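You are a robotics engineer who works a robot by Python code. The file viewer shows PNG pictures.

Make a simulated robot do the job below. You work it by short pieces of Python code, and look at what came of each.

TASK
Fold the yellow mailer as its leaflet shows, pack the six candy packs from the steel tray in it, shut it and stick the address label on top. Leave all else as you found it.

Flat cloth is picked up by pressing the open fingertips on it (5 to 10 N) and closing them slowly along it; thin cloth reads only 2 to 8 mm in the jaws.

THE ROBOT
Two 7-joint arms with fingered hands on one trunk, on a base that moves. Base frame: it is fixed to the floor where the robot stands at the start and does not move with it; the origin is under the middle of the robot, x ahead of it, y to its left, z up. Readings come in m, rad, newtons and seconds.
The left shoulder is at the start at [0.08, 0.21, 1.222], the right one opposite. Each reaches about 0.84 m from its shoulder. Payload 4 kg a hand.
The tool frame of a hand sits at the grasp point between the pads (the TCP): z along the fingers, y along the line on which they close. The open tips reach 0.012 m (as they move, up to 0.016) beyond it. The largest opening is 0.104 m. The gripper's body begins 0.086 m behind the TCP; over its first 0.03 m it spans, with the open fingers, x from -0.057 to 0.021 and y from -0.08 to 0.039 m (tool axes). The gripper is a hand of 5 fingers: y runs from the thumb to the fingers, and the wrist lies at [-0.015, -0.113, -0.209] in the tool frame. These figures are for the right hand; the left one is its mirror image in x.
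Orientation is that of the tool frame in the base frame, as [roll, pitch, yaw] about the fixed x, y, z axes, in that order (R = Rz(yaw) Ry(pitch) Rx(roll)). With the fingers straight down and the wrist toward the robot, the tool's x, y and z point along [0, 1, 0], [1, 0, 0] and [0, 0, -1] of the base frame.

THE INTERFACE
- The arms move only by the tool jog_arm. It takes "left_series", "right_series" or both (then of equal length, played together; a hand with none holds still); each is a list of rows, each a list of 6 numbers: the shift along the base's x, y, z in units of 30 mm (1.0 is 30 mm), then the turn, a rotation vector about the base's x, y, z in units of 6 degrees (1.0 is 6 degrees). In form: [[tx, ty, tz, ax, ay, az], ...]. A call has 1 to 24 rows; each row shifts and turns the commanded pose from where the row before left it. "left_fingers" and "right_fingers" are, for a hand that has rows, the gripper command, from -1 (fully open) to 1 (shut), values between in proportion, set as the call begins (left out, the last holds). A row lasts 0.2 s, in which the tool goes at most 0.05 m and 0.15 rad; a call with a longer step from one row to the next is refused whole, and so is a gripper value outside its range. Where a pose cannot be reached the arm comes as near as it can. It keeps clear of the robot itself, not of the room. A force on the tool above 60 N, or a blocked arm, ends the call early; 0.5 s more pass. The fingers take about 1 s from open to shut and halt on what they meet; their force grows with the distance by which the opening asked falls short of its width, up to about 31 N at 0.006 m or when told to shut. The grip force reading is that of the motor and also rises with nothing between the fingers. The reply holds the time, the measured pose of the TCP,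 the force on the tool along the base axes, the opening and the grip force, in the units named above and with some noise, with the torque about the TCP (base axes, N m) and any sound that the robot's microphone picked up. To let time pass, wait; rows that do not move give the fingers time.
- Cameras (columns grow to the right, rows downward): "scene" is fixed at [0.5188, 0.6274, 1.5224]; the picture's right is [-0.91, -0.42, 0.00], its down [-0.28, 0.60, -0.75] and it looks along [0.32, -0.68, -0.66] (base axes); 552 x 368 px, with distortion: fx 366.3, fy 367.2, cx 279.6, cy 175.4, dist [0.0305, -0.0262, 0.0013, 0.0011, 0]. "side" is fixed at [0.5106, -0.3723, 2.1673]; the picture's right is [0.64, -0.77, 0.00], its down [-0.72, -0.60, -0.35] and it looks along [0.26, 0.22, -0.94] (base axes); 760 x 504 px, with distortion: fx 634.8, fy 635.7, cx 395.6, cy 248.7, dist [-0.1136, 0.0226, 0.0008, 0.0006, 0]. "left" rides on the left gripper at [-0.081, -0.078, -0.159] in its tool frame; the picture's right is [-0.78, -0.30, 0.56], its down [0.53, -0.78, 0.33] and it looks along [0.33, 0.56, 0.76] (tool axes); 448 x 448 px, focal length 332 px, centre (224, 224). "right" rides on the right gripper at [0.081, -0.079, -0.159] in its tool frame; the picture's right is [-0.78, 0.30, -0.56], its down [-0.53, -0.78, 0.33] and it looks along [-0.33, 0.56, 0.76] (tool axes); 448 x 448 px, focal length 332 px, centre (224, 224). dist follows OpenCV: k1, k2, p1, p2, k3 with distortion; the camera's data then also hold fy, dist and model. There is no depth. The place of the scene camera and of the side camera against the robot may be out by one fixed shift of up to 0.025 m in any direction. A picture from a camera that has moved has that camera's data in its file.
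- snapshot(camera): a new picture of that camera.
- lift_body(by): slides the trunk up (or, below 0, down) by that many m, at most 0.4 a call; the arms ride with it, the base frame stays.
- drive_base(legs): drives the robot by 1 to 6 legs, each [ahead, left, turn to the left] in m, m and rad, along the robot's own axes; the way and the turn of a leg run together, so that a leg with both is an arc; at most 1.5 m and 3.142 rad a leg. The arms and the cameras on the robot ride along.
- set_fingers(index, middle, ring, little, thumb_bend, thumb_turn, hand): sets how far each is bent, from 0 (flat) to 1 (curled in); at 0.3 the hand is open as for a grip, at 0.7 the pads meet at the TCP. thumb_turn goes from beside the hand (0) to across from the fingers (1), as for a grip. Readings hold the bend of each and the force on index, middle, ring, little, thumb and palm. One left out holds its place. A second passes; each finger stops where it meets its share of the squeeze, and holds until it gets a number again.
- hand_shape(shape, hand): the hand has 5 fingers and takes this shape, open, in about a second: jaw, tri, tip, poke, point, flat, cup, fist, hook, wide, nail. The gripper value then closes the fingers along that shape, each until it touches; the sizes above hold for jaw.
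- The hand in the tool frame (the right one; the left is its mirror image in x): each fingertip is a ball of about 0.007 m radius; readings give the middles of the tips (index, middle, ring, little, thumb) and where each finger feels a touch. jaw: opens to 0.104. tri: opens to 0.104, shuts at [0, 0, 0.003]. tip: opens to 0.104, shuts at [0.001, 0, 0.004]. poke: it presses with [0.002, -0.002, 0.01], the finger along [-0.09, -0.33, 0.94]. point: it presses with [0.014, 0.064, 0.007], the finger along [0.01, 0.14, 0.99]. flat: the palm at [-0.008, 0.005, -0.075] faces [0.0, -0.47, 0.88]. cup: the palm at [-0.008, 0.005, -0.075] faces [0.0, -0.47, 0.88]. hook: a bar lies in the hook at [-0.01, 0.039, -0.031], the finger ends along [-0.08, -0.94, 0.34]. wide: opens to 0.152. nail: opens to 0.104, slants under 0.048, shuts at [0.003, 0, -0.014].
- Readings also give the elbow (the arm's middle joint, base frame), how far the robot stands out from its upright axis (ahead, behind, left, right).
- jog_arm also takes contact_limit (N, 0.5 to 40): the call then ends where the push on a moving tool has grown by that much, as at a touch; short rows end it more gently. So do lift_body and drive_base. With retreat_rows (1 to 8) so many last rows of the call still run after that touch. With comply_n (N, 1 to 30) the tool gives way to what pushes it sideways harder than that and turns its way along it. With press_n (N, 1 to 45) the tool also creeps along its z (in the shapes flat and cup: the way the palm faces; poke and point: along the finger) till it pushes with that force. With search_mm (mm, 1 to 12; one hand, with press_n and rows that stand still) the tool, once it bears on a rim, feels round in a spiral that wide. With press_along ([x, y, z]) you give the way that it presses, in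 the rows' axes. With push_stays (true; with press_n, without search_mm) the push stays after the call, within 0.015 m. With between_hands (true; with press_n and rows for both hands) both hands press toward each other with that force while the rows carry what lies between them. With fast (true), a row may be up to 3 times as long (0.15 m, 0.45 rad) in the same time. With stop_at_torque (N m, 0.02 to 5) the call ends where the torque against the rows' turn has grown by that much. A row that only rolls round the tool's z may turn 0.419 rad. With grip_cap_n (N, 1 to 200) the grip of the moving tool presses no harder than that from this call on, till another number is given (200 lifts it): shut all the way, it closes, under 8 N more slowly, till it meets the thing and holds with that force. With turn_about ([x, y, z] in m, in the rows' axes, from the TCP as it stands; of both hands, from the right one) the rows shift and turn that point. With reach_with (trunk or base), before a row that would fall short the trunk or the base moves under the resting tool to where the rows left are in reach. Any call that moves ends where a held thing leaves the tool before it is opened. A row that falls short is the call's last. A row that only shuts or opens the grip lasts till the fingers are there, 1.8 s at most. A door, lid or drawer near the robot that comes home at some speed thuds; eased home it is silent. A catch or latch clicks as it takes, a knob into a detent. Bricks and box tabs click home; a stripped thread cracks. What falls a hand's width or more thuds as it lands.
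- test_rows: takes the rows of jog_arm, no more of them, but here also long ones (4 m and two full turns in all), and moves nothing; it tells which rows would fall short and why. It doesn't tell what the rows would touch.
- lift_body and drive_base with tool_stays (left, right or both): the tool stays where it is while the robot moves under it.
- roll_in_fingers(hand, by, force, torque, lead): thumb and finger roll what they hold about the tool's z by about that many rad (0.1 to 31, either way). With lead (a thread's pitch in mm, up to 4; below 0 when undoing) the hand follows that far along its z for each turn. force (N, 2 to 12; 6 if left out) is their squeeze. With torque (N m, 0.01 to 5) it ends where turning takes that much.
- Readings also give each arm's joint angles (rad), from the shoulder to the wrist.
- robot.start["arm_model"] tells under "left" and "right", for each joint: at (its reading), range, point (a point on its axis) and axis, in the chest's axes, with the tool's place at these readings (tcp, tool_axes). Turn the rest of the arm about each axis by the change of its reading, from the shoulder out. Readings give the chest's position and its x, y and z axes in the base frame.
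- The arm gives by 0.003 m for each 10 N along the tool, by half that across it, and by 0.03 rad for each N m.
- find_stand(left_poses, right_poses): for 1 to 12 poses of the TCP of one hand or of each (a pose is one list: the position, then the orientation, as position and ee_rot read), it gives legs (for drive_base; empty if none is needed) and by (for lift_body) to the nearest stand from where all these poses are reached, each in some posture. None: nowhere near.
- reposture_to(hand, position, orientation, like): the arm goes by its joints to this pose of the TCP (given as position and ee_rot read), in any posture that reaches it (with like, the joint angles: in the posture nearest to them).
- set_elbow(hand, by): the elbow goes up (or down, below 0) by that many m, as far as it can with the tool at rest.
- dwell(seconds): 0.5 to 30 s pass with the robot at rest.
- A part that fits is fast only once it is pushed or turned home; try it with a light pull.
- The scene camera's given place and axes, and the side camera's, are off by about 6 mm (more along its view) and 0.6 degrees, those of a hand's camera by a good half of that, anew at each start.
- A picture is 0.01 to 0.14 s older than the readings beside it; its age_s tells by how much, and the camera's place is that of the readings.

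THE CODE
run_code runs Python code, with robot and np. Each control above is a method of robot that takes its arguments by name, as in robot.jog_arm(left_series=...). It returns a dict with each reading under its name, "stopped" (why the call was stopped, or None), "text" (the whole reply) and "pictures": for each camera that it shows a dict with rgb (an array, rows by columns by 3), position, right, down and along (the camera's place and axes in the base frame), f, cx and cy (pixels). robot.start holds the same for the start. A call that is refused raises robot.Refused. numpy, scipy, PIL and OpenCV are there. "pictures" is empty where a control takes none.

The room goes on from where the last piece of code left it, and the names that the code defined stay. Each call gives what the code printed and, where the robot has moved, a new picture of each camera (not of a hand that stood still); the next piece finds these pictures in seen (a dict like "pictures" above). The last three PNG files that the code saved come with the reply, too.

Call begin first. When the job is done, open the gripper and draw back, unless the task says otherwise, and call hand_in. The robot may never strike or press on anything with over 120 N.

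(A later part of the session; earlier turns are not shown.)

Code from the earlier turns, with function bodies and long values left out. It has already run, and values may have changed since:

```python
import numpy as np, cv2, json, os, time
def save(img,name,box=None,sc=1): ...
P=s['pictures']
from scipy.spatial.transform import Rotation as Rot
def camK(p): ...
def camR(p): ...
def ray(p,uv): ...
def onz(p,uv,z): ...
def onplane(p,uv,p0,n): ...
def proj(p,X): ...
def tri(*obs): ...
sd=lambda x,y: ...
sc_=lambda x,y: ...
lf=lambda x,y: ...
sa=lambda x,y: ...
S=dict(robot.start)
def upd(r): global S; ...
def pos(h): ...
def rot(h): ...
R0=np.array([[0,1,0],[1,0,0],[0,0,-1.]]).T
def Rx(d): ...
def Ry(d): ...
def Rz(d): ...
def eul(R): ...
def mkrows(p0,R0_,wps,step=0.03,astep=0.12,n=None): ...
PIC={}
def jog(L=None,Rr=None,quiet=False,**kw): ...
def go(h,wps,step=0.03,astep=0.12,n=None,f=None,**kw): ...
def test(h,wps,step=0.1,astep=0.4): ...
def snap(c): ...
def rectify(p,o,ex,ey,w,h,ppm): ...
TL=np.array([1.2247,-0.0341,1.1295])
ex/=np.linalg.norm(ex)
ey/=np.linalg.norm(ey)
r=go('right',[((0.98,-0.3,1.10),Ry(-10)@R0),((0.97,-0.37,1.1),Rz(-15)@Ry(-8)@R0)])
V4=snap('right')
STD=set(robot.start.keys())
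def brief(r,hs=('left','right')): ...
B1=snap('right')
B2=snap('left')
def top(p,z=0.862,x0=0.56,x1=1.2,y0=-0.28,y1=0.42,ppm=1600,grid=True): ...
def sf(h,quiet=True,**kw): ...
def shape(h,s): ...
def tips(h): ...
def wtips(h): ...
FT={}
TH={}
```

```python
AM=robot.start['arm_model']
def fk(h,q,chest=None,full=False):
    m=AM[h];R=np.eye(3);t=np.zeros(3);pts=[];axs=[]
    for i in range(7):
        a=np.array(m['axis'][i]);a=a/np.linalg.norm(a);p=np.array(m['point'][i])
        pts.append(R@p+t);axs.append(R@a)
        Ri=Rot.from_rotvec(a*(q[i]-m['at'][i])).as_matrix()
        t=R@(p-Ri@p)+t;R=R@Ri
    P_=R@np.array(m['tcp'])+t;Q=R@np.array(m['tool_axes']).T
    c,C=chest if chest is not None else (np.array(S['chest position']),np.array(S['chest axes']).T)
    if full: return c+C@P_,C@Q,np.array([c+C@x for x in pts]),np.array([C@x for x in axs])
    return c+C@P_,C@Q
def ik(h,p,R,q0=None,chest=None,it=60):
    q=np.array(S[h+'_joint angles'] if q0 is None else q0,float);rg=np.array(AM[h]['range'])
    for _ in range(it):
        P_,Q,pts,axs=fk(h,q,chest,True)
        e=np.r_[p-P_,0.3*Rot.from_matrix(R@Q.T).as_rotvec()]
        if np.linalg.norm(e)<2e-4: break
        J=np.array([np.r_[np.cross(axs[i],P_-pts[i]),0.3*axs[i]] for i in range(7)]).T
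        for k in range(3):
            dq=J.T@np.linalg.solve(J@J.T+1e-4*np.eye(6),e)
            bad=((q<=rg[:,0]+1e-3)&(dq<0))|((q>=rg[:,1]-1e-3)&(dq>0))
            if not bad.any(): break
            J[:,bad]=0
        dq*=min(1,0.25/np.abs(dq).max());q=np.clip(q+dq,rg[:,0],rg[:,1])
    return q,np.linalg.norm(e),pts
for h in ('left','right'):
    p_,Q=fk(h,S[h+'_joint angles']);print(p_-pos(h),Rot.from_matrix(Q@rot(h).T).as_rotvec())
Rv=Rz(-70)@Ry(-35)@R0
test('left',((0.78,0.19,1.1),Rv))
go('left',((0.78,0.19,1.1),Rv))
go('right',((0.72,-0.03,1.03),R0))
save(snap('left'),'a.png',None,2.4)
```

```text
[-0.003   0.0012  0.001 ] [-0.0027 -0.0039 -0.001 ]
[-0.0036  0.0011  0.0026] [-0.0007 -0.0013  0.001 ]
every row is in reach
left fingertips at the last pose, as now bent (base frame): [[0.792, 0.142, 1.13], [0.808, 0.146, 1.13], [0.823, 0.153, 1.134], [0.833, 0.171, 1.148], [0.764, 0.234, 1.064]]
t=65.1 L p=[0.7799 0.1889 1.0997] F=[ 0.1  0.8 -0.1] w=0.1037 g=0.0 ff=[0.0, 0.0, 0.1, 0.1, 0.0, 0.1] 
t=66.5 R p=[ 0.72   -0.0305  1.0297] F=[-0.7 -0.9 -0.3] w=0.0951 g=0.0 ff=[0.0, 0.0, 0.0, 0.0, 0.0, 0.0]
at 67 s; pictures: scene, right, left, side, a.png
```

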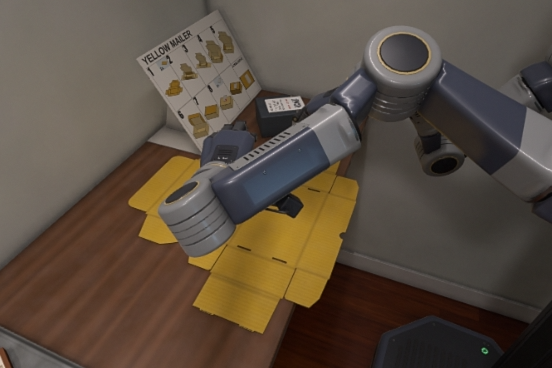

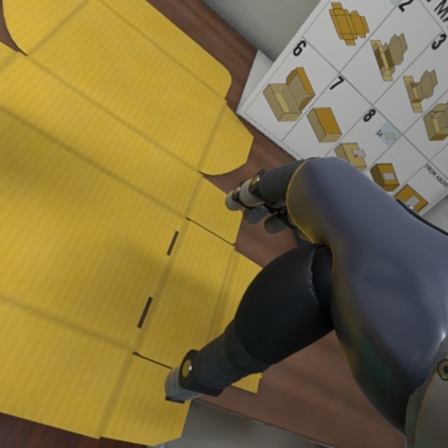

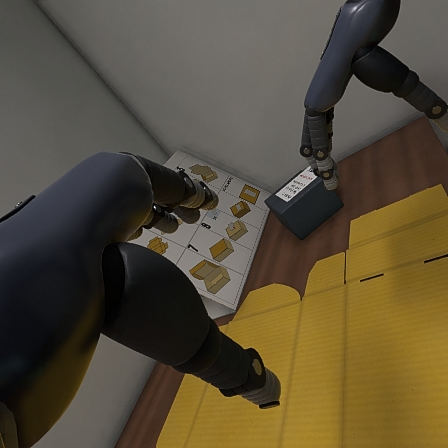

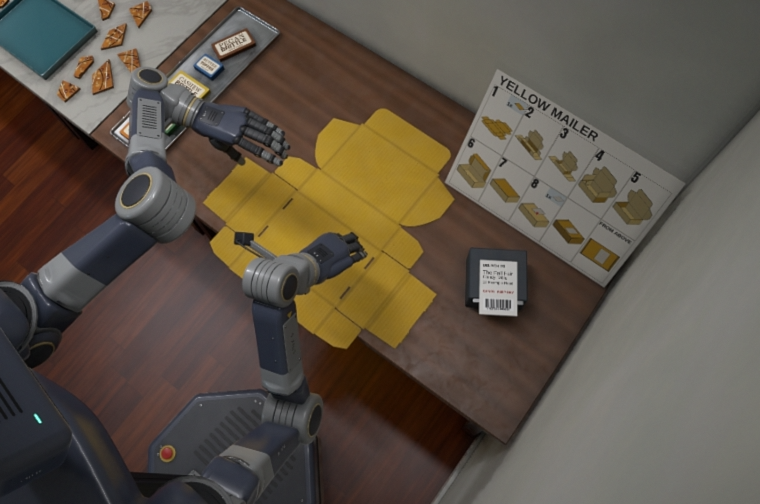

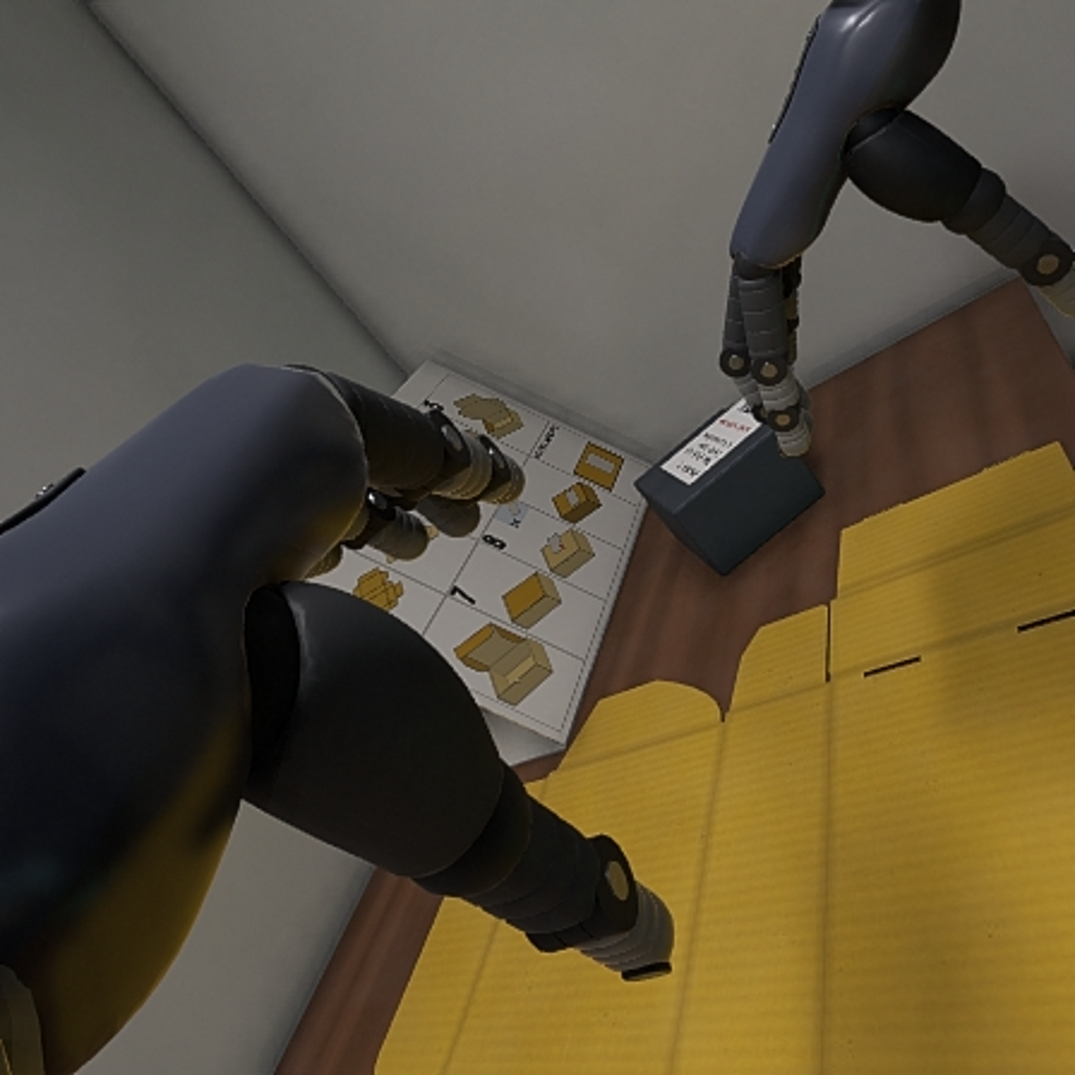

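```python
def dwell(s=1.0,hs=None):
    r=upd(robot.dwell(seconds=s))
    if hs: brief(r,hs)
    return r
go('left',((0.76,0.17,1.07),Rz(-85)@Ry(-45)@R0))
go('right',((0.76,-0.03,1.02),R0))
def handview(lbl):
    p=snap('left');R=rot('right');o=pos('right')+R@np.array([0.005,0.12,-0.19])
    im=rectify(p,o,-R[:,1],R[:,2],0.24,0.22,1800).copy()
    for y in np.arange(-0.1,0.121,0.02):
        for z in np.arange(-0.18,0.021,0.02):
            cv2.circle(im,(int((0.12-y)*1800),int((z+0.19)*1800)),3 if abs(y)+abs(z)<1e-6 else 1,(0,255,255),-1)
    for t in tips('right')[[0,4]]: cv2.circle(im,(int((0.12-t[1])*1800),int((t[2]+0.19)*1800)),12,(255,0,0),1)
    cv2.putText(im,lbl,(5,20),0,0.7,(255,255,255),2)
    print(lbl,S['right_bend'],tips('right').tolist(),S['right_gripper_width'])
    return np.clip(im.astype(float)*1.5,0,255).astype(np.uint8)
ims=[]
for s_ in ['jaw','poke','point','flat','hook','nail']:
    shape('right',s_);dwell(1.5);ims.append(handview(s_))
jog(Rr=[[0]*6]*6,right_fingers=0.6,quiet=True);dwell(1);ims.append(handview('nail .6'))
jog(Rr=[[0]*6]*6,right_fingers=1,quiet=True);dwell(1);ims.append(handview('nail shut'))
shape('right','jaw');jog(Rr=[[0]*6]*6,right_fingers=1,quiet=True);dwell(1);ims.append(handview('jaw shut'))
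save(np.vstack([np.hstack(ims[i:i+3]) for i in (0,3,6)]),'a.png')
```

```text
t=69.8 L p=[0.761  0.1731 1.0687] F=[0.1 0.6 0.6] w=0.1037 g=0.1 ff=[0.1, 0.0, 0.1, 0.0, 0.1, 0.0] 
t=70.8 R p=[ 0.7586 -0.0319  1.0186] F=[-0.2  0.4 -0.8] w=0.0951 g=0.1 ff=[0.0, 0.0, 0.0, 0.0, 0.0, 0.0] 
jaw [0.31, 0.3, 0.3, 0.31, 0.34, 0.97] [[0.0064, 0.059, 0.0024], [-0.0116, 0.0591, 0.0052], [-0.0268, 0.0596, -0.0001], [-0.0429, 0.0567, -0.0191], [0.0005, -0.0606, 0.001]] 0.0951
poke [0.71, 0.93, 0.95, 0.96, 1.0, 1.0] [[0.0017, 0.0009, 0.0026], [-0.0089, -0.0048, -0.0474], [-0.0254, -0.0074, -0.055], [-0.0376, -0.0091, -0.0612], [0.0062, -0.0038, -0.0408]] 0.0
point [0.29, 1.0, 1.0, 1.0, 0.98, 0.87] [[0.0141, 0.062, 0.0], [-0.0088, -0.0062, -0.0572], [-0.0257, -0.0103, -0.062], [-0.0377, -0.0105, -0.0669], [0.0173, 0.0304, -0.0261]] 0.0962
flat [0.0, 0.0, 0.01, 0.0, 0.7, 0.0] [[0.011, 0.0961, -0.024], [-0.0112, 0.1061, -0.0199], [-0.0327, 0.0968, -0.0248], [-0.055, 0.0764, -0.035], [0.0399, 0.0557, -0.0465]] 0.0002
hook [0.59, 0.53, 0.58, 0.67, 0.74, 0.13] [[0.0087, 0.0337, -0.0166], [-0.0104, 0.0374, -0.0098], [-0.0282, 0.0311, -0.0156], [-0.0473, 0.0217, -0.0302], [0.0489, 0.0488, -0.0409]] 0.0397
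nail [0.3, 0.93, 0.95, 0.96, 0.3, 0.97] [[0.0007, 0.0595, 0.0023], [-0.009, -0.0046, -0.0473], [-0.0254, -0.0067, -0.0549], [-0.0366, -0.008, -0.0621], [-0.0002, -0.06, 0.0019]] 0.1039
nail .6 [0.72, 0.93, 0.95, 0.96, 0.5, 1.0] [[0.0031, 0.0177, -0.0138], [-0.0081, -0.0033, -0.0467], [-0.0254, -0.0067, -0.0549], [-0.0365, -0.009, -0.0619], [0.0022, -0.0179, -0.0152]] 0.0206
nail shut [0.77, 1.0, 1.0, 1.0, 0.52, 1.0] [[0.0055, 0.0021, -0.0139], [-0.0085, -0.0028, -0.0578], [-0.0252, -0.0047, -0.0651], [-0.0372, -0.0064, -0.0701], [0.0019, -0.0065, -0.0151]] 0.0001
jaw shut [0.72, 0.69, 0.71, 0.71, 0.7, 1.0] [[0.0057, -0.0013, 0.0028], [-0.0111, 0.007, 0.0062], [-0.0268, 0.0042, 0.0], [-0.042, 0.0066, -0.0109], [-0.0029, 0.0037, -0.0002]] 0.0001
at 102 s; pictures: scene, right, left, side, a.png
```

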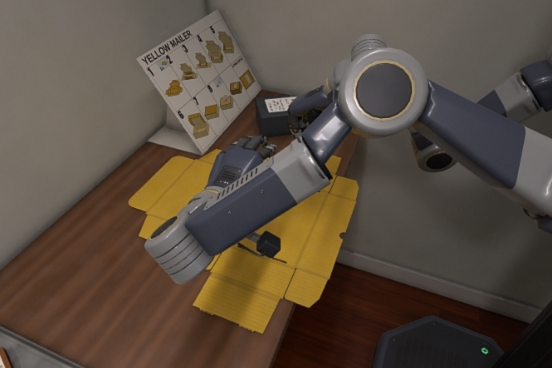

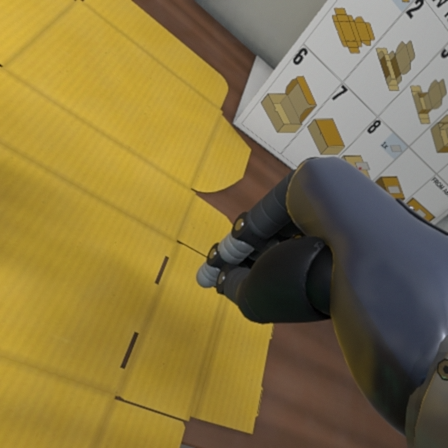

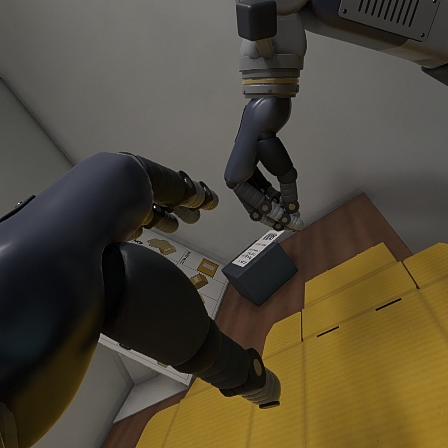

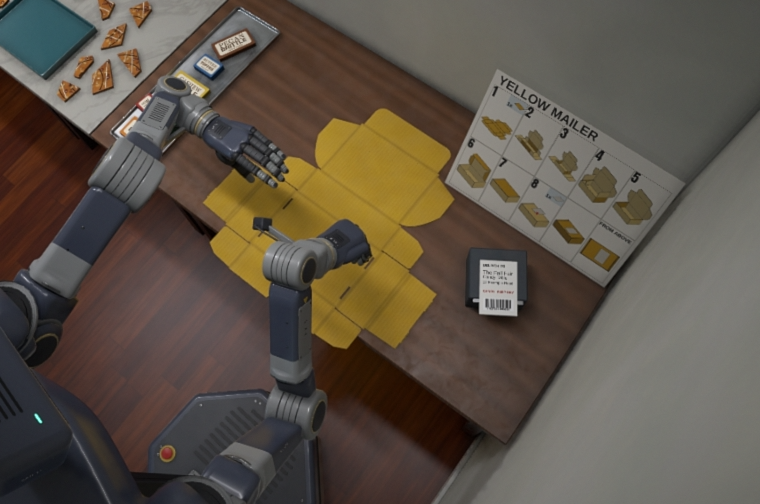

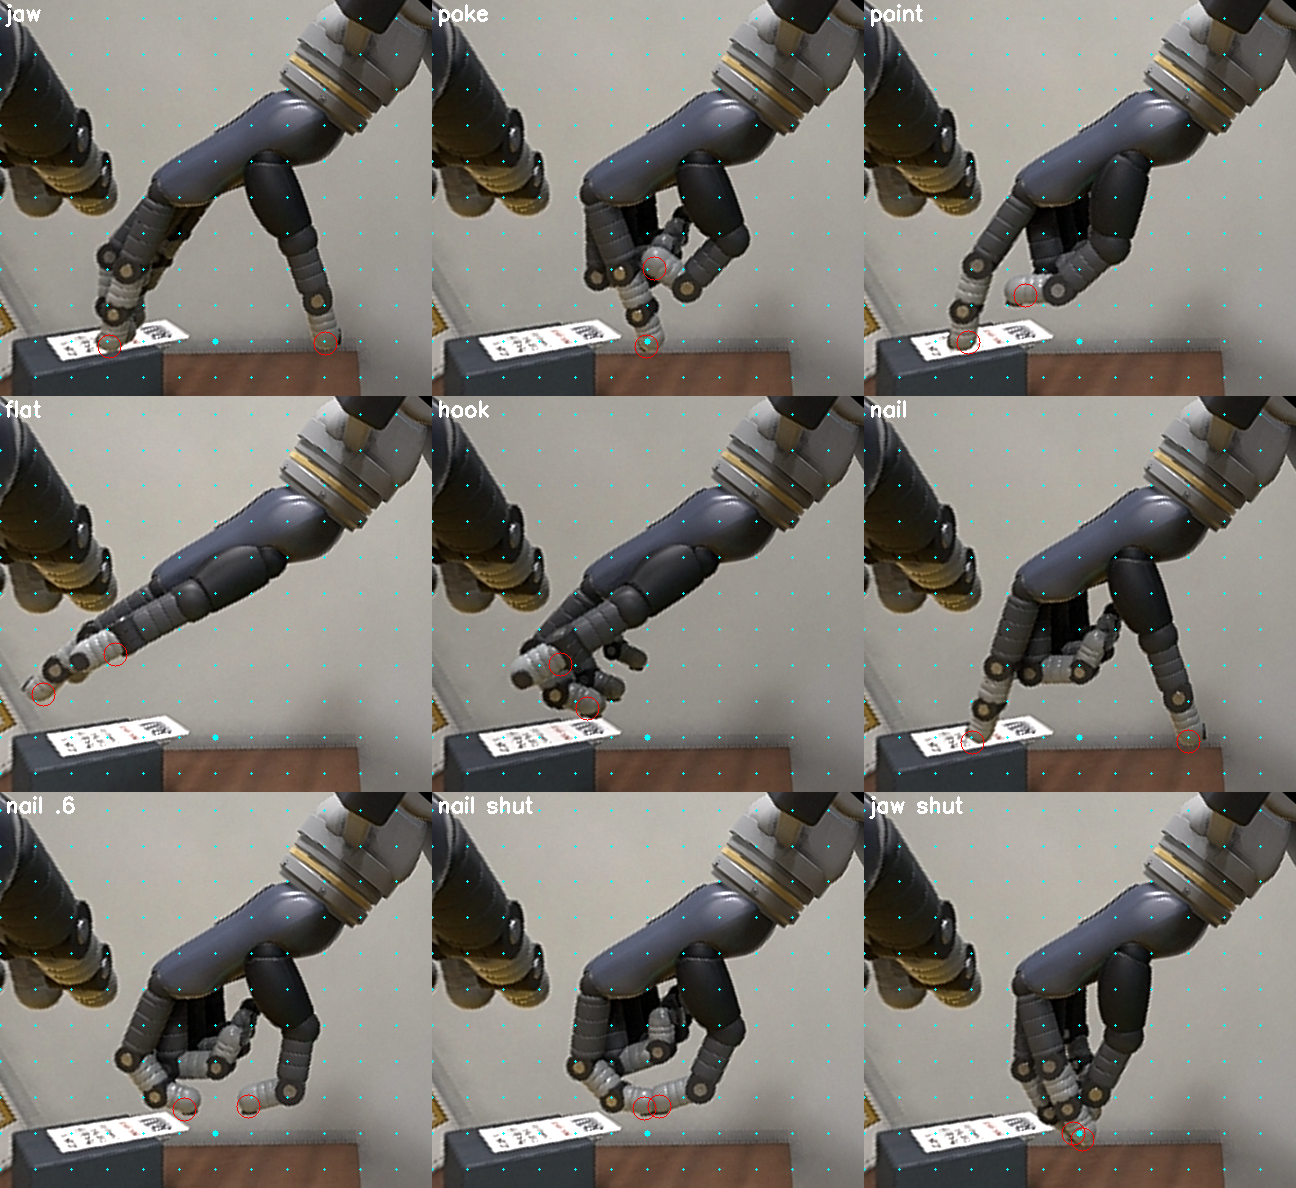

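```python
go('left',[((0.76,0.25,1.12),Rz(-40)@Ry(-25)@R0)])
shape('right','poke');dwell(1.5)
def touch(h,d,dist=0.03,lim=2,stepm=0.002,**kw):
    d=np.array(d,float);d/=np.linalg.norm(d);n=int(min(24,np.ceil(dist/stepm)))
    rows=[list(d*dist/n/0.03)+[0,0,0]]*n
    return jog(L=rows,contact_limit=lim,**kw) if h=='left' else jog(Rr=rows,contact_limit=lim,**kw)
Rp=Ry(-10)@R0
for xy in [(0.78,0.0),(0.89,-0.16),(0.76,-0.27)]:
    go('right',((xy[0],xy[1],0.93),Rp),quiet=True)
    go('right',((xy[0],xy[1],0.89),Rp),quiet=True)
    touch('right',(0,0,-1),0.03,2,0.0013)
    dwell(0.6,['right']);print(xy,'tip',wtips('right')[0],tips('right')[0])
    go('right',((xy[0],xy[1],0.93),Rp),quiet=True)
```

```text
t=105.2 L p=[0.7611 0.2194 1.1018] F=[ 0.4  0.2 -0.3] w=0.1037 g=0.0 ff=[0.1, 0.1, 0.0, 0.0, 0.0, 0.0] 
   >> left hand out of reach, approached as far as the arm can: row 6 (row 6: the arm would meet the robot's body; short by 0.011 m and 0.087 rad)
t=114.5 R p=[ 0.7809 -0.0006  0.8731] F=[0.2 0.1 0.3] w=0.0001 g=0.1 ff=[0.0, 0.1, 0.0, 0.0, 0.1, 0.0] STOP: stopped in row 16 (right hand): the force on the tool changed by as much as was asked; the commanded pose now lies on the row's line, as far along as the tool got
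   >> stopped in row 16 (right hand): the force on the tool changed by as much as was asked; the commanded pose now lies on the row's line, as far along as the tool got
t=115.1 R p=[ 0.7808 -0.0006  0.8733] F=[-0.6 -0.4  0.6] w=0.0001 g=0.0 ff=[0.0, 0.0, 0.0, 0.1, 0.1, 0.0] 
   >> left_mean force: [-0.18, 0.1, 0.08]
   >> right_mean force: [0.07, -0.07, -0.11]
(0.78, 0.0) tip [0.7813 0.002  0.87  ] [ 0.0026 -0.0001  0.0033]
t=123.0 R p=[ 0.8905 -0.1602  0.8704] F=[-0.2  0.4  0.7] w=0.0001 g=0.1 ff=[0.3, 0.0, 0.0, 0.0, 0.1, 0.0] STOP: stopped in row 19 (right hand): the force on the tool changed by as much as was asked; the commanded pose now lies on the row's line, as far along as the tool got
   >> right_touch: [[0.0052, 0.0035, 0.0104], -, -, -, -]
   >> stopped in row 19 (right hand): the force on the tool changed by as much as was asked; the commanded pose now lies on the row's line, as far along as the tool got
t=123.6 R p=[ 0.8906 -0.1604  0.8704] F=[-0.5 -0.1 -0.6] w=0.0001 g=0.1 ff=[0.0, 0.1, 0.0, 0.0, 0.0, 0.0] 
   >> left_mean force: [-0.17, 0.16, 0.08]
   >> right_mean force: [-0.15, 0.24, 0.68]
(0.89, -0.16) tip [ 0.8912 -0.1578  0.8666] [ 0.0026 -0.0001  0.0038]
t=131.1 R p=[ 0.7575 -0.2703  0.8704] F=[0.3 0.1 0.1] w=0.0001 g=0.1 ff=[0.1, 0.0, 0.1, 0.0, 0.0, 0.0] STOP: stopped in row 18 (right hand): the force on the tool changed by as much as was asked; the commanded pose now lies on the row's line, as far along as the tool got
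   >> stopped in row 18 (right hand): the force on the tool changed by as much as was asked; the commanded pose now lies on the row's line, as far along as the tool got
t=131.7 R p=[ 0.7576 -0.2703  0.8705] F=[-0.2  0.1 -0.2] w=0.0001 g=0.1 ff=[0.0, 0.0, 0.0, 0.1, 0.1, 0.1] 
   >> left_mean force: [-0.14, -0.11, -0.12]
   >> right_mean force: [0.02, 0.23, 0.25]
(0.76, -0.27) tip [ 0.7584 -0.2682  0.8676] [0.0021 0.0003 0.003 ]
at 132 s; pictures: scene, right, left, side
```

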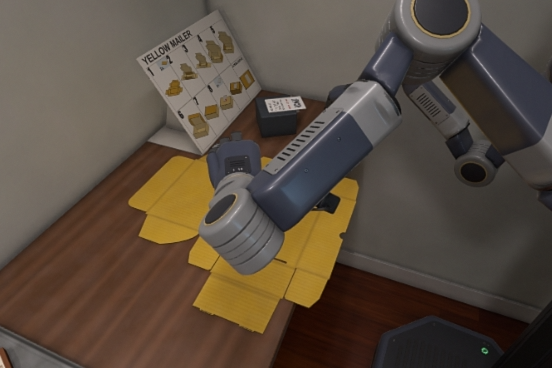

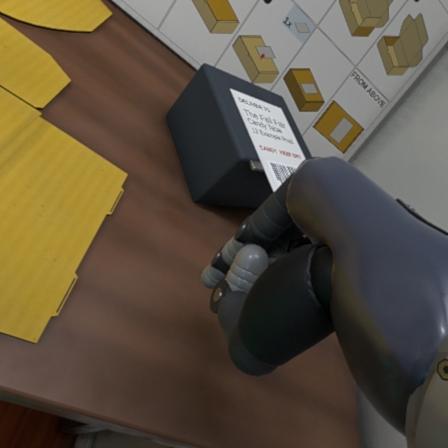

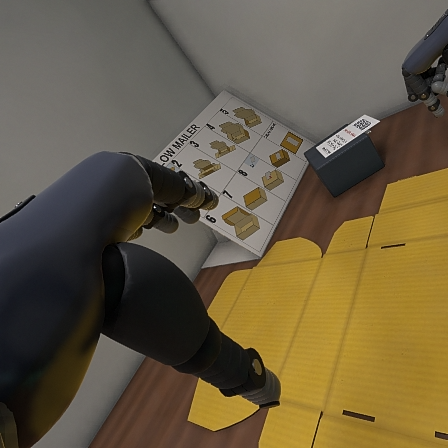

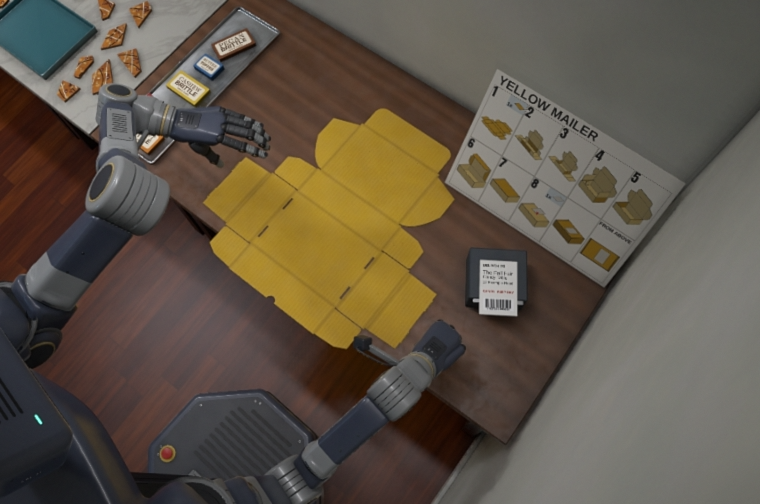

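```python
print(S['left_joint angles'],S['left_elbow'],S['right_joint angles'])
ZT=0.860
def repo(h,p,R,like=None):
    kw={} if like is None else {'like':[float(x) for x in like]}
    r=upd(robot.reposture_to(hand=h,position=[float(x) for x in p],orientation=eul(R),**kw));brief(r,[h]);print('  q',S[h+'_joint angles']);return r
CAL=[]
def cal(h):
    dwell(0.5);p=snap(h);CAL.append((h,p,pos(h),rot(h)))
go('right',((0.76,-0.2,1.02),Rz(30)@Ry(-10)@R0));cal('right')
repo('left',(0.8,0.3,1.05),Ry(-10)@R0,like=[-0.05,1.147,0,1.513,0,-1.8,0]);cal('left')
for p,R in [((0.78,0.17,0.98),Ry(-5)@R0),((0.9,0.25,1.0),Rz(-25)@Ry(-10)@R0),((0.72,0.28,1.0),Rz(-35)@Ry(-10)@R0),((0.8,0.12,1.05),Rz(20)@Ry(-10)@R0)]:
    go('left',(p,R));cal('left')
go('left',((0.78,0.42,1.1),Ry(-10)@R0))
for p,R in [((0.78,-0.02,0.98),Ry(-5)@R0),((0.9,-0.08,1.0),Rz(25)@Ry(-10)@R0),((0.72,-0.1,1.0),Rz(35)@Ry(-10)@R0),((0.8,0.03,1.05),Rz(-20)@Ry(-10)@R0)]:
    go('right',(p,R));cal('right')
go('right',((0.74,-0.3,1.05),Ry(-10)@R0))
ims=[cv2.resize(top(c[1],0.863),None,fx=0.33,fy=0.33,interpolation=cv2.INTER_AREA) for c in CAL]
save(np.vstack([np.hstack(ims[:5]),np.hstack(ims[5:10])]),'a.png')
```

```text
[-0.129, 2.002, 2.122, 1.463, -1.103, -1.834, -2.15] [0.5498, 0.156, 1.3563] [0.284, 0.377, -0.063, 1.77, 0.188, -1.337, -0.18]
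t=133.8 R p=[ 0.7615 -0.1978  1.0233] F=[ 0.4  0.2 -0.3] w=0.0001 g=0.0 ff=[0.1, 0.0, 0.1, 0.0, 0.0, 0.0] 
t=140.5 L p=[0.8006 0.3007 1.0502] F=[ 0.   0.2 -0.2] w=0.1037 g=0.2 ff=[0.0, 0.1, 0.0, 0.1, 0.1, 0.0] 
  q [0.941, 1.089, -0.995, 1.642, 0.749, -1.339, 0.358]
t=142.4 L p=[0.7787 0.1681 0.9812] F=[-0.1 -0.3  0.2] w=0.1037 g=0.0 ff=[0.0, 0.1, 0.1, 0.1, 0.0, 0.0] 
t=144.4 L p=[0.8982 0.2501 0.9981] F=[ 0.8 -0.1 -0.9] w=0.1037 g=0.1 ff=[0.0, 0.0, 0.1, 0.1, 0.1, 0.1] 
t=146.9 L p=[0.7218 0.2806 0.9998] F=[-0.4  0.2  0.2] w=0.1037 g=0.1 ff=[0.0, 0.0, 0.1, 0.0, 0.1, 0.0] 
t=149.8 L p=[0.8008 0.1193 1.0498] F=[ 1.1 -0.4  0. ] w=0.1037 g=0.1 ff=[0.1, 0.0, 0.0, 0.0, 0.1, 0.0] 
t=153.0 L p=[0.7788 0.4234 1.1007] F=[ 0.7 -0.3  0.2] w=0.1037 g=0.1 ff=[0.0, 0.0, 0.0, 0.1, 0.0, 0.1] 
t=155.6 R p=[ 0.7805 -0.0213  0.9763] F=[0.  0.1 0.6] w=0.0001 g=0.0 ff=[0.0, 0.1, 0.1, 0.1, 0.0, 0.0] 
t=157.5 R p=[ 0.8991 -0.0786  1.0008] F=[ 0.7 -0.4  0.3] w=0.0001 g=0.0 ff=[0.1, 0.0, 0.0, 0.0, 0.0, 0.0] 
t=159.6 R p=[ 0.7193 -0.1032  1.0019] F=[0.1 0.3 0.4] w=0.0001 g=0.2 ff=[0.0, 0.0, 0.0, 0.0, 0.0, 0.0] 
t=162.1 R p=[0.8014 0.0312 1.0508] F=[ 0.5 -0.3  0.5] w=0.0001 g=0.0 ff=[0.0, 0.1, 0.0, 0.0, 0.0, 0.0] 
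t=165.6 R p=[ 0.7387 -0.3022  1.0517] F=[-0.4 -0.5  0. ] w=0.0001 g=0.1 ff=[0.0, 0.1, 0.0, 0.1, 0.0, 0.0]
at 166 s; pictures: scene, right, left, side, a.png
```

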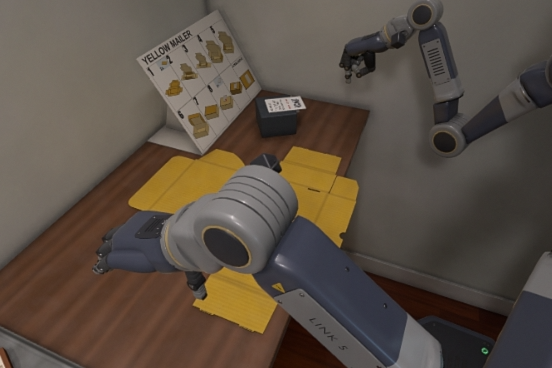

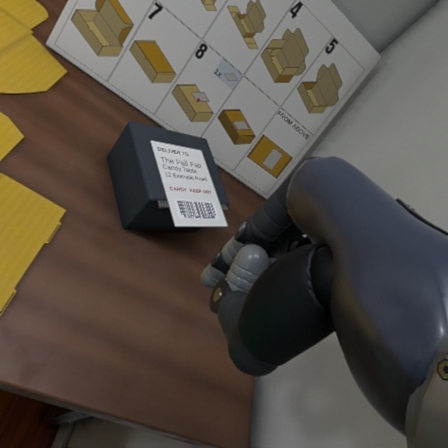

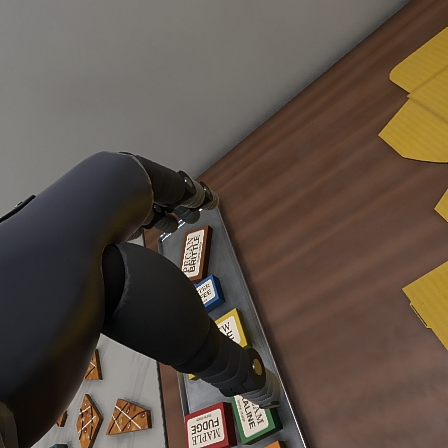

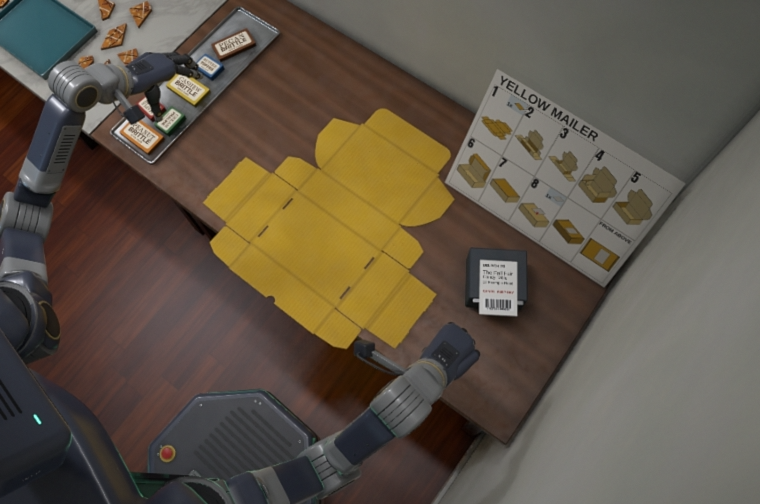

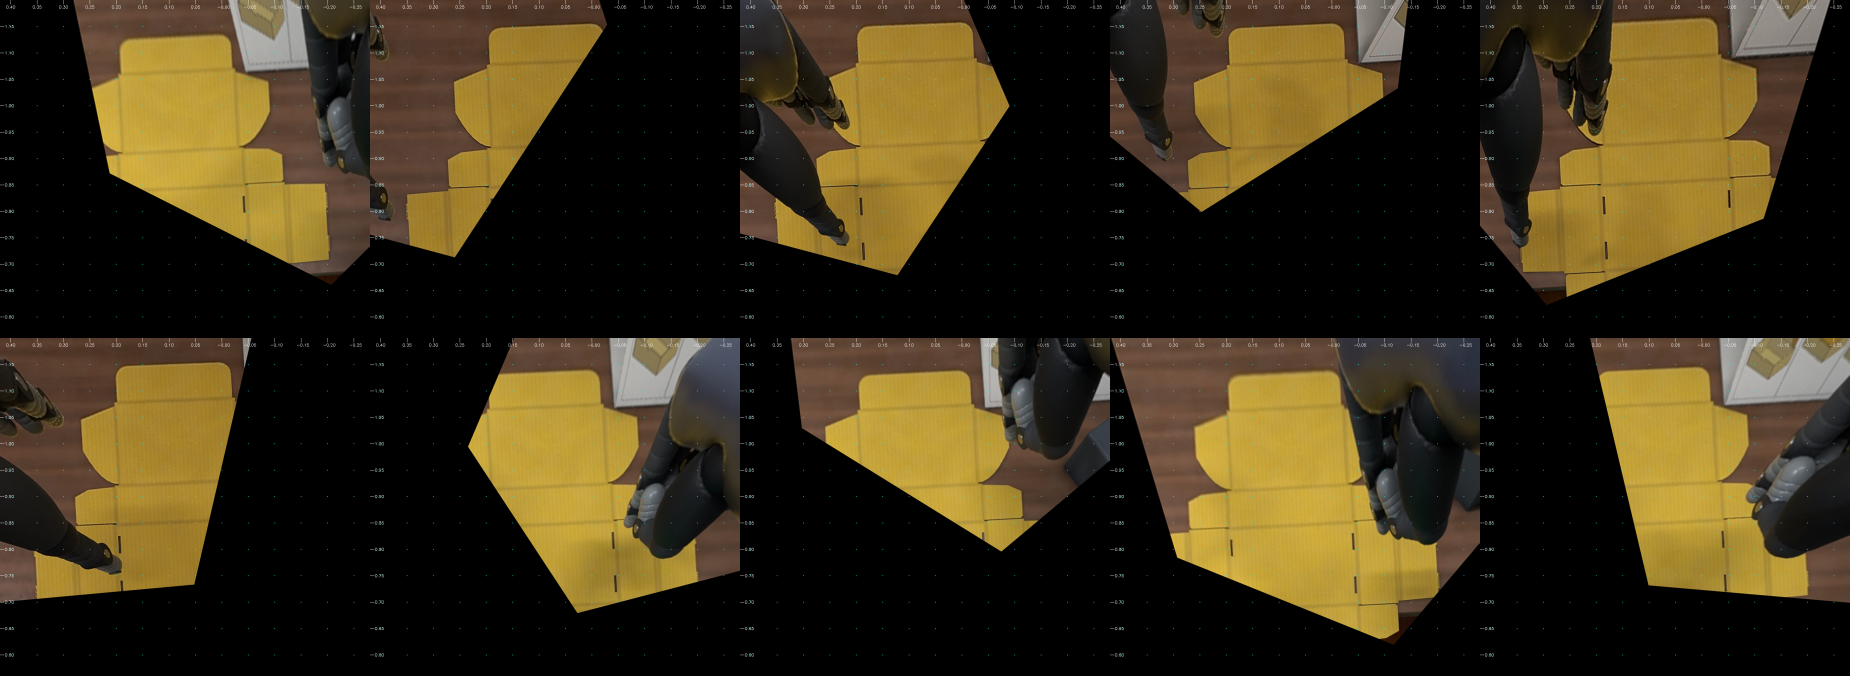

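```python
from scipy.optimize import least_squares
ZB=0.863
KP=[(365,110),(685,95),(350,210),(707,193),(247,262),(811,233),(252,355),(816,325),(355,453),(725,434),(228,492),(853,462),(234,575),(858,545),(106,597),(986,551),(113,829),(997,786),(245,835),(872,806),(360,612),(362,655),(366,746),(368,789),(734,593),(736,637),(740,727),(743,772),(348,570),(744,551),(358,831),(756,811),(563,922),(250,922),(875,890)]
def yel(im):
    im=im.astype(np.float32);y=(im[...,1]-im[...,2])/(im.sum(2).mean()/3+1);return cv2.GaussianBlur(y,(0,0),2.0)
ref=yel(top(P['side'],ZB,grid=False))
views=[('side',P['side']),('scene',P['scene']),('left',P['left']),('right',P['right']),('right',B1),('left',B2)]+[(c[0],c[1]) for c in CAL]
OBS=[];hw=26;sr=34
for vi,(c,p) in enumerate(views):
    raw=top(p,ZB,grid=False);im=yel(raw);n=0
    for ki,(u,v) in enumerate(KP):
        if v-hw-sr<0 or u-hw-sr<0 or v+hw+sr>=im.shape[0] or u+hw+sr>=im.shape[1]: continue
        T=ref[v-hw:v+hw+1,u-hw:u+hw+1];W=im[v-hw-sr:v+hw+sr+1,u-hw-sr:u+hw+sr+1]
        m=cv2.matchTemplate(W,T,cv2.TM_CCOEFF_NORMED);_,mx,_,(a,b)=cv2.minMaxLoc(m)
        if mx<0.9 or min(a,b)==0 or max(a,b)==2*sr: continue
        uu=u+a-sr;vv=v+b-sr
        if (raw[vv-hw:vv+hw+1,uu-hw:uu+hw+1].sum(2)<20).any(): continue
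        da=0.5*(m[b,a-1]-m[b,a+1])/(m[b,a-1]-2*m[b,a]+m[b,a+1]);db=0.5*(m[b-1,a]-m[b+1,a])/(m[b-1,a]-2*m[b,a]+m[b+1,a])
        X=np.array([1.2-(vv+db)/1600,0.42-(uu+da)/1600,ZB]);OBS.append((vi,ki,proj(p,X)[0]));n+=1
    print(c,n,end='; ')
CN=['left','right','side','scene']
def corr(p,d):
    q=dict(p);R=camR(p);q['position']=np.array(p['position'])+R@d[:3];R2=R@Rot.from_rotvec(d[3:6]).as_matrix()
    q['right'],q['down'],q['along']=R2.T;return q
X0=np.array([[1.2-v/1600,0.42-u/1600] for u,v in KP])
def res(x):
    D=x[:24].reshape(4,6);XY=x[24:].reshape(-1,2);out=[]
    for vi,(c,p) in enumerate(views):
        ob=[o for o in OBS if o[0]==vi]
        if not ob: continue
        q=corr(p,D[CN.index(c)]);X=np.c_[XY[[o[1] for o in ob]],np.full(len(ob),ZB)]
        out.append((proj(q,X)-np.array([o[2] for o in ob])).ravel()/0.5)
    out+=[(D[:2,:3]/0.003).ravel(),(D[:2,3:]/0.006).ravel(),(D[2:,:3]/0.015).ravel(),(D[2:,3:]/0.011).ravel(),((XY-X0)/0.05).ravel()]
    return np.concatenate(out)
sol=least_squares(res,np.r_[np.zeros(24),X0.ravel()],loss='soft_l1',x_scale=0.001)
DC=dict(zip(CN,sol.x[:24].reshape(4,6)));print(DC);print('rms px',np.sqrt(np.mean(sol.fun[:2*len(OBS)]**2))*.5)
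def snap(c):
    r=robot.snapshot(camera=c);PIC[c]=corr(r['pictures'][c],DC[c]);return PIC[c]
def sn(c): return corr(seen[c],DC[c])
ims=[top(corr(p,DC[c]),ZB,grid=False).astype(float) for c,p in views]
Wt=[((i[...,1]-i[...,2])>45).astype(float) for i in ims]
avg=sum(i*w[...,None] for i,w in zip(ims,Wt))/(sum(Wt)[...,None]+1e-6)
save(top(corr(P['side'],DC['side']),ZB),'a.png');save(top(corr(CAL[8][1],DC['right']),ZB),'b.png');save(top(corr(CAL[4][1],DC['left']),ZB),'c.png')
```

```text
side 34; scene 34; left 24; right 9; right 18; left 20; right 15; left 8; left 7; left 9; left 13; left 9; right 8; right 9; right 20; right 8; {'left': array([ 0.0031,  0.0026,  0.0019, -0.0045,  0.0032, -0.0028]), 'right': array([ 0.0031,  0.0018, -0.0041,  0.    ,  0.0022,  0.0009]), 'side': array([ 0.0008,  0.0099,  0.0086,  0.0053,  0.0015, -0.0027]), 'scene': array([ 0.0071, -0.0071,  0.0223, -0.0068, -0.0025, -0.0046])}
rms px 0.8402036068535437
at 166 s; pictures: a.png, b.png, c.png
```

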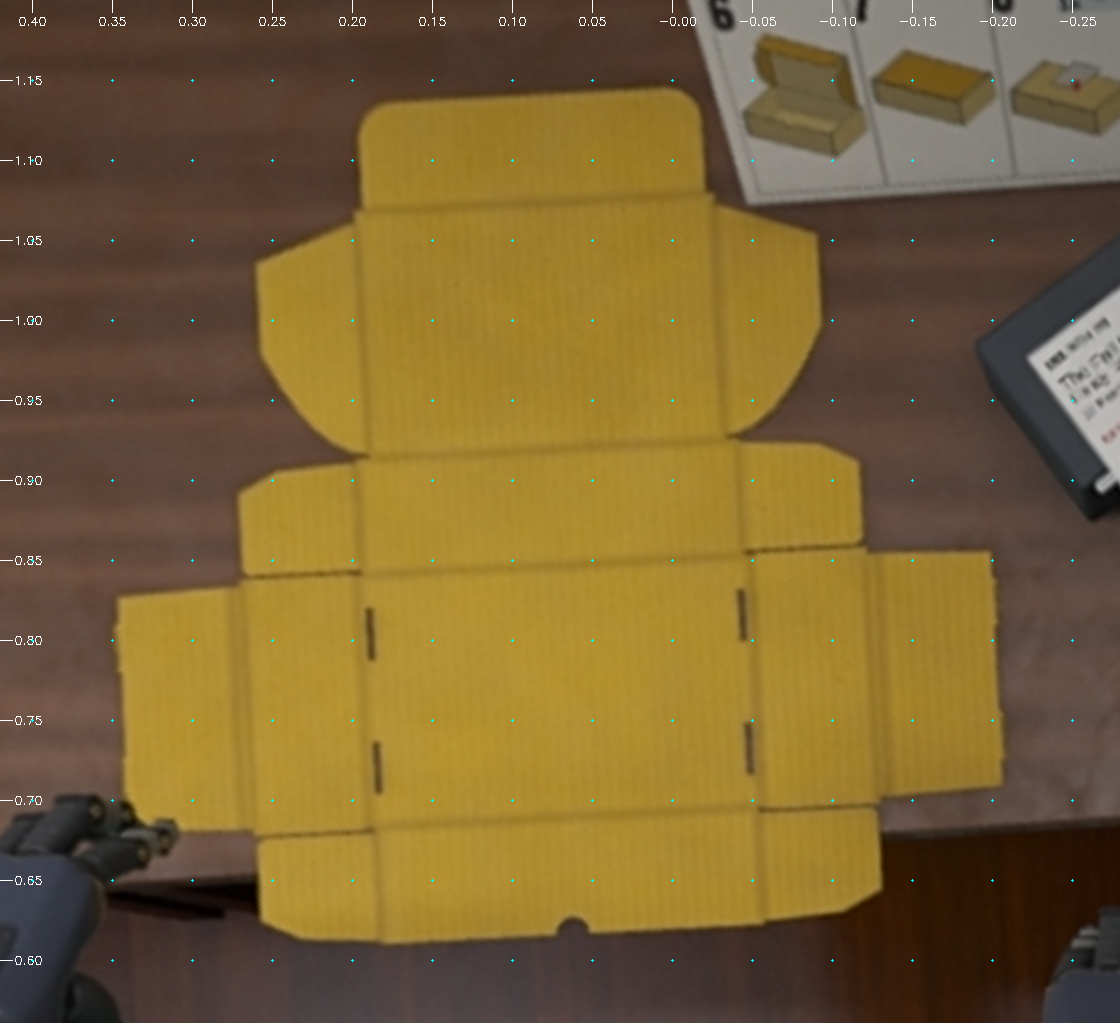

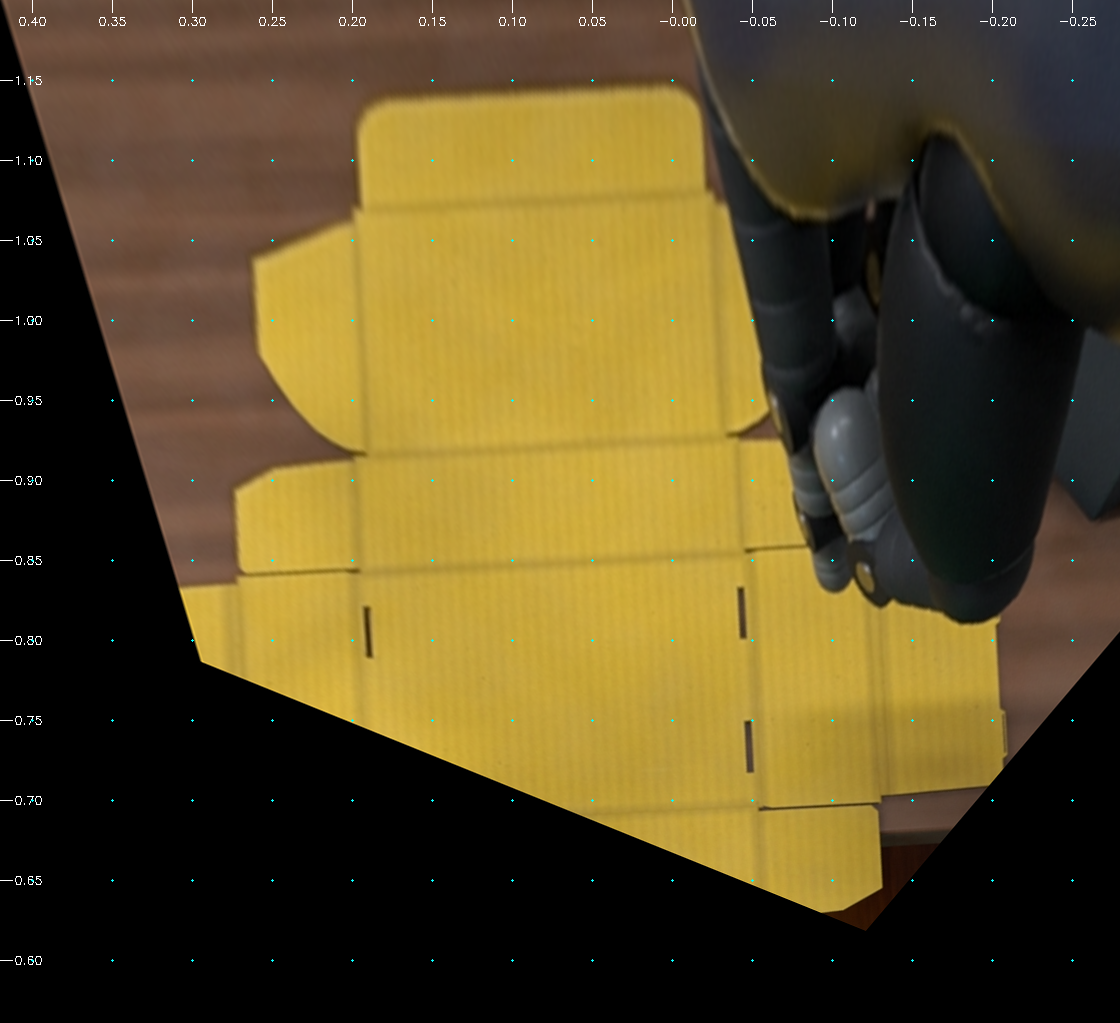

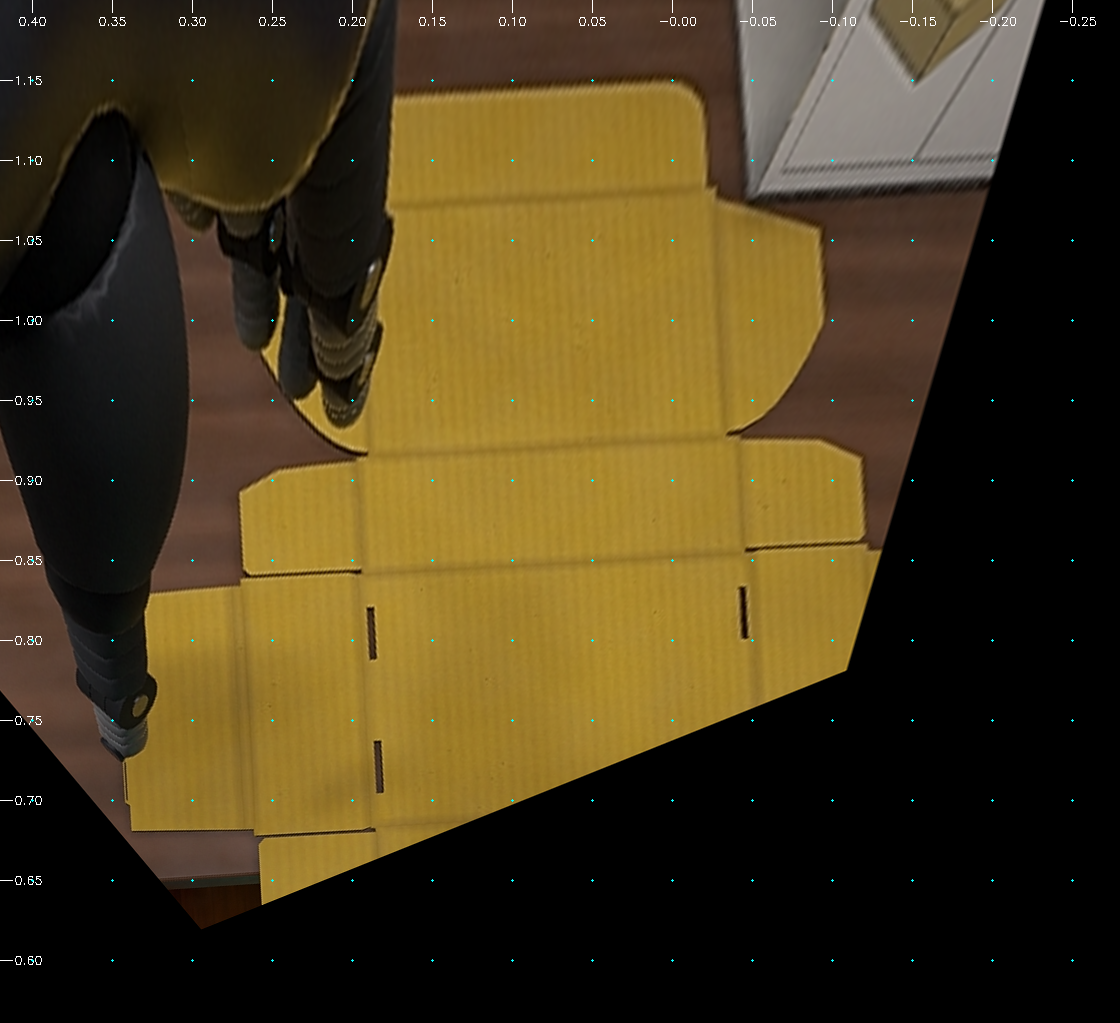

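```python
BOX={'c':np.array([0.7690,0.0703,ZT]),'yaw':2.77}
def BR(): return Rz(BOX['yaw'])
def bw(u,v=None,w=None):
    x=np.array(u if v is None else [u,v,w],float);return BOX['c']+x@BR().T
def wb(X): return (np.array(X,float)-BOX['c'])@BR()
def btop(p,w=0.003,u0=-0.18,u1=0.40,v0=-0.3,v1=0.3,ppm=2000,g=0.02,gain=1.0):
    im=rectify(p,bw(u1,v1,w),-BR()[:,1],-BR()[:,0],v1-v0,u1-u0,ppm)
    im=np.clip(im*float(gain),0,255).astype(np.uint8).copy()
    us=np.arange(np.ceil(u0/g-1e-6)*g,u1,g);vs=np.arange(np.ceil(v0/g-1e-6)*g,v1,g)
    for u in us:
        r_=int(round((u1-u)*ppm));cv2.putText(im,f'{u*1000:.0f}',(2,r_+4),0,0.4,(255,255,255),1)
        for v in vs: cv2.circle(im,(int(round((v1-v)*ppm)),r_),1,(0,0,255),-1)
    for v in vs: cv2.putText(im,f'{v*1000:.0f}',(int(round((v1-v)*ppm))-12,12),0,0.4,(255,255,255),1)
    return im
save(btop(corr(P['side'],DC['side'])),'a.png')
save(btop(corr(B2,DC['left']),u0=-0.16,u1=0.2,v0=0.05,v1=0.3,ppm=3500),'b.png')
save(btop(corr(CAL[6][1],DC['right']),u0=-0.16,u1=0.2,v0=-0.3,v1=-0.05,ppm=3500),'c.png')
```

```text
at 166 s; pictures: a.png, b.png, c.png
```

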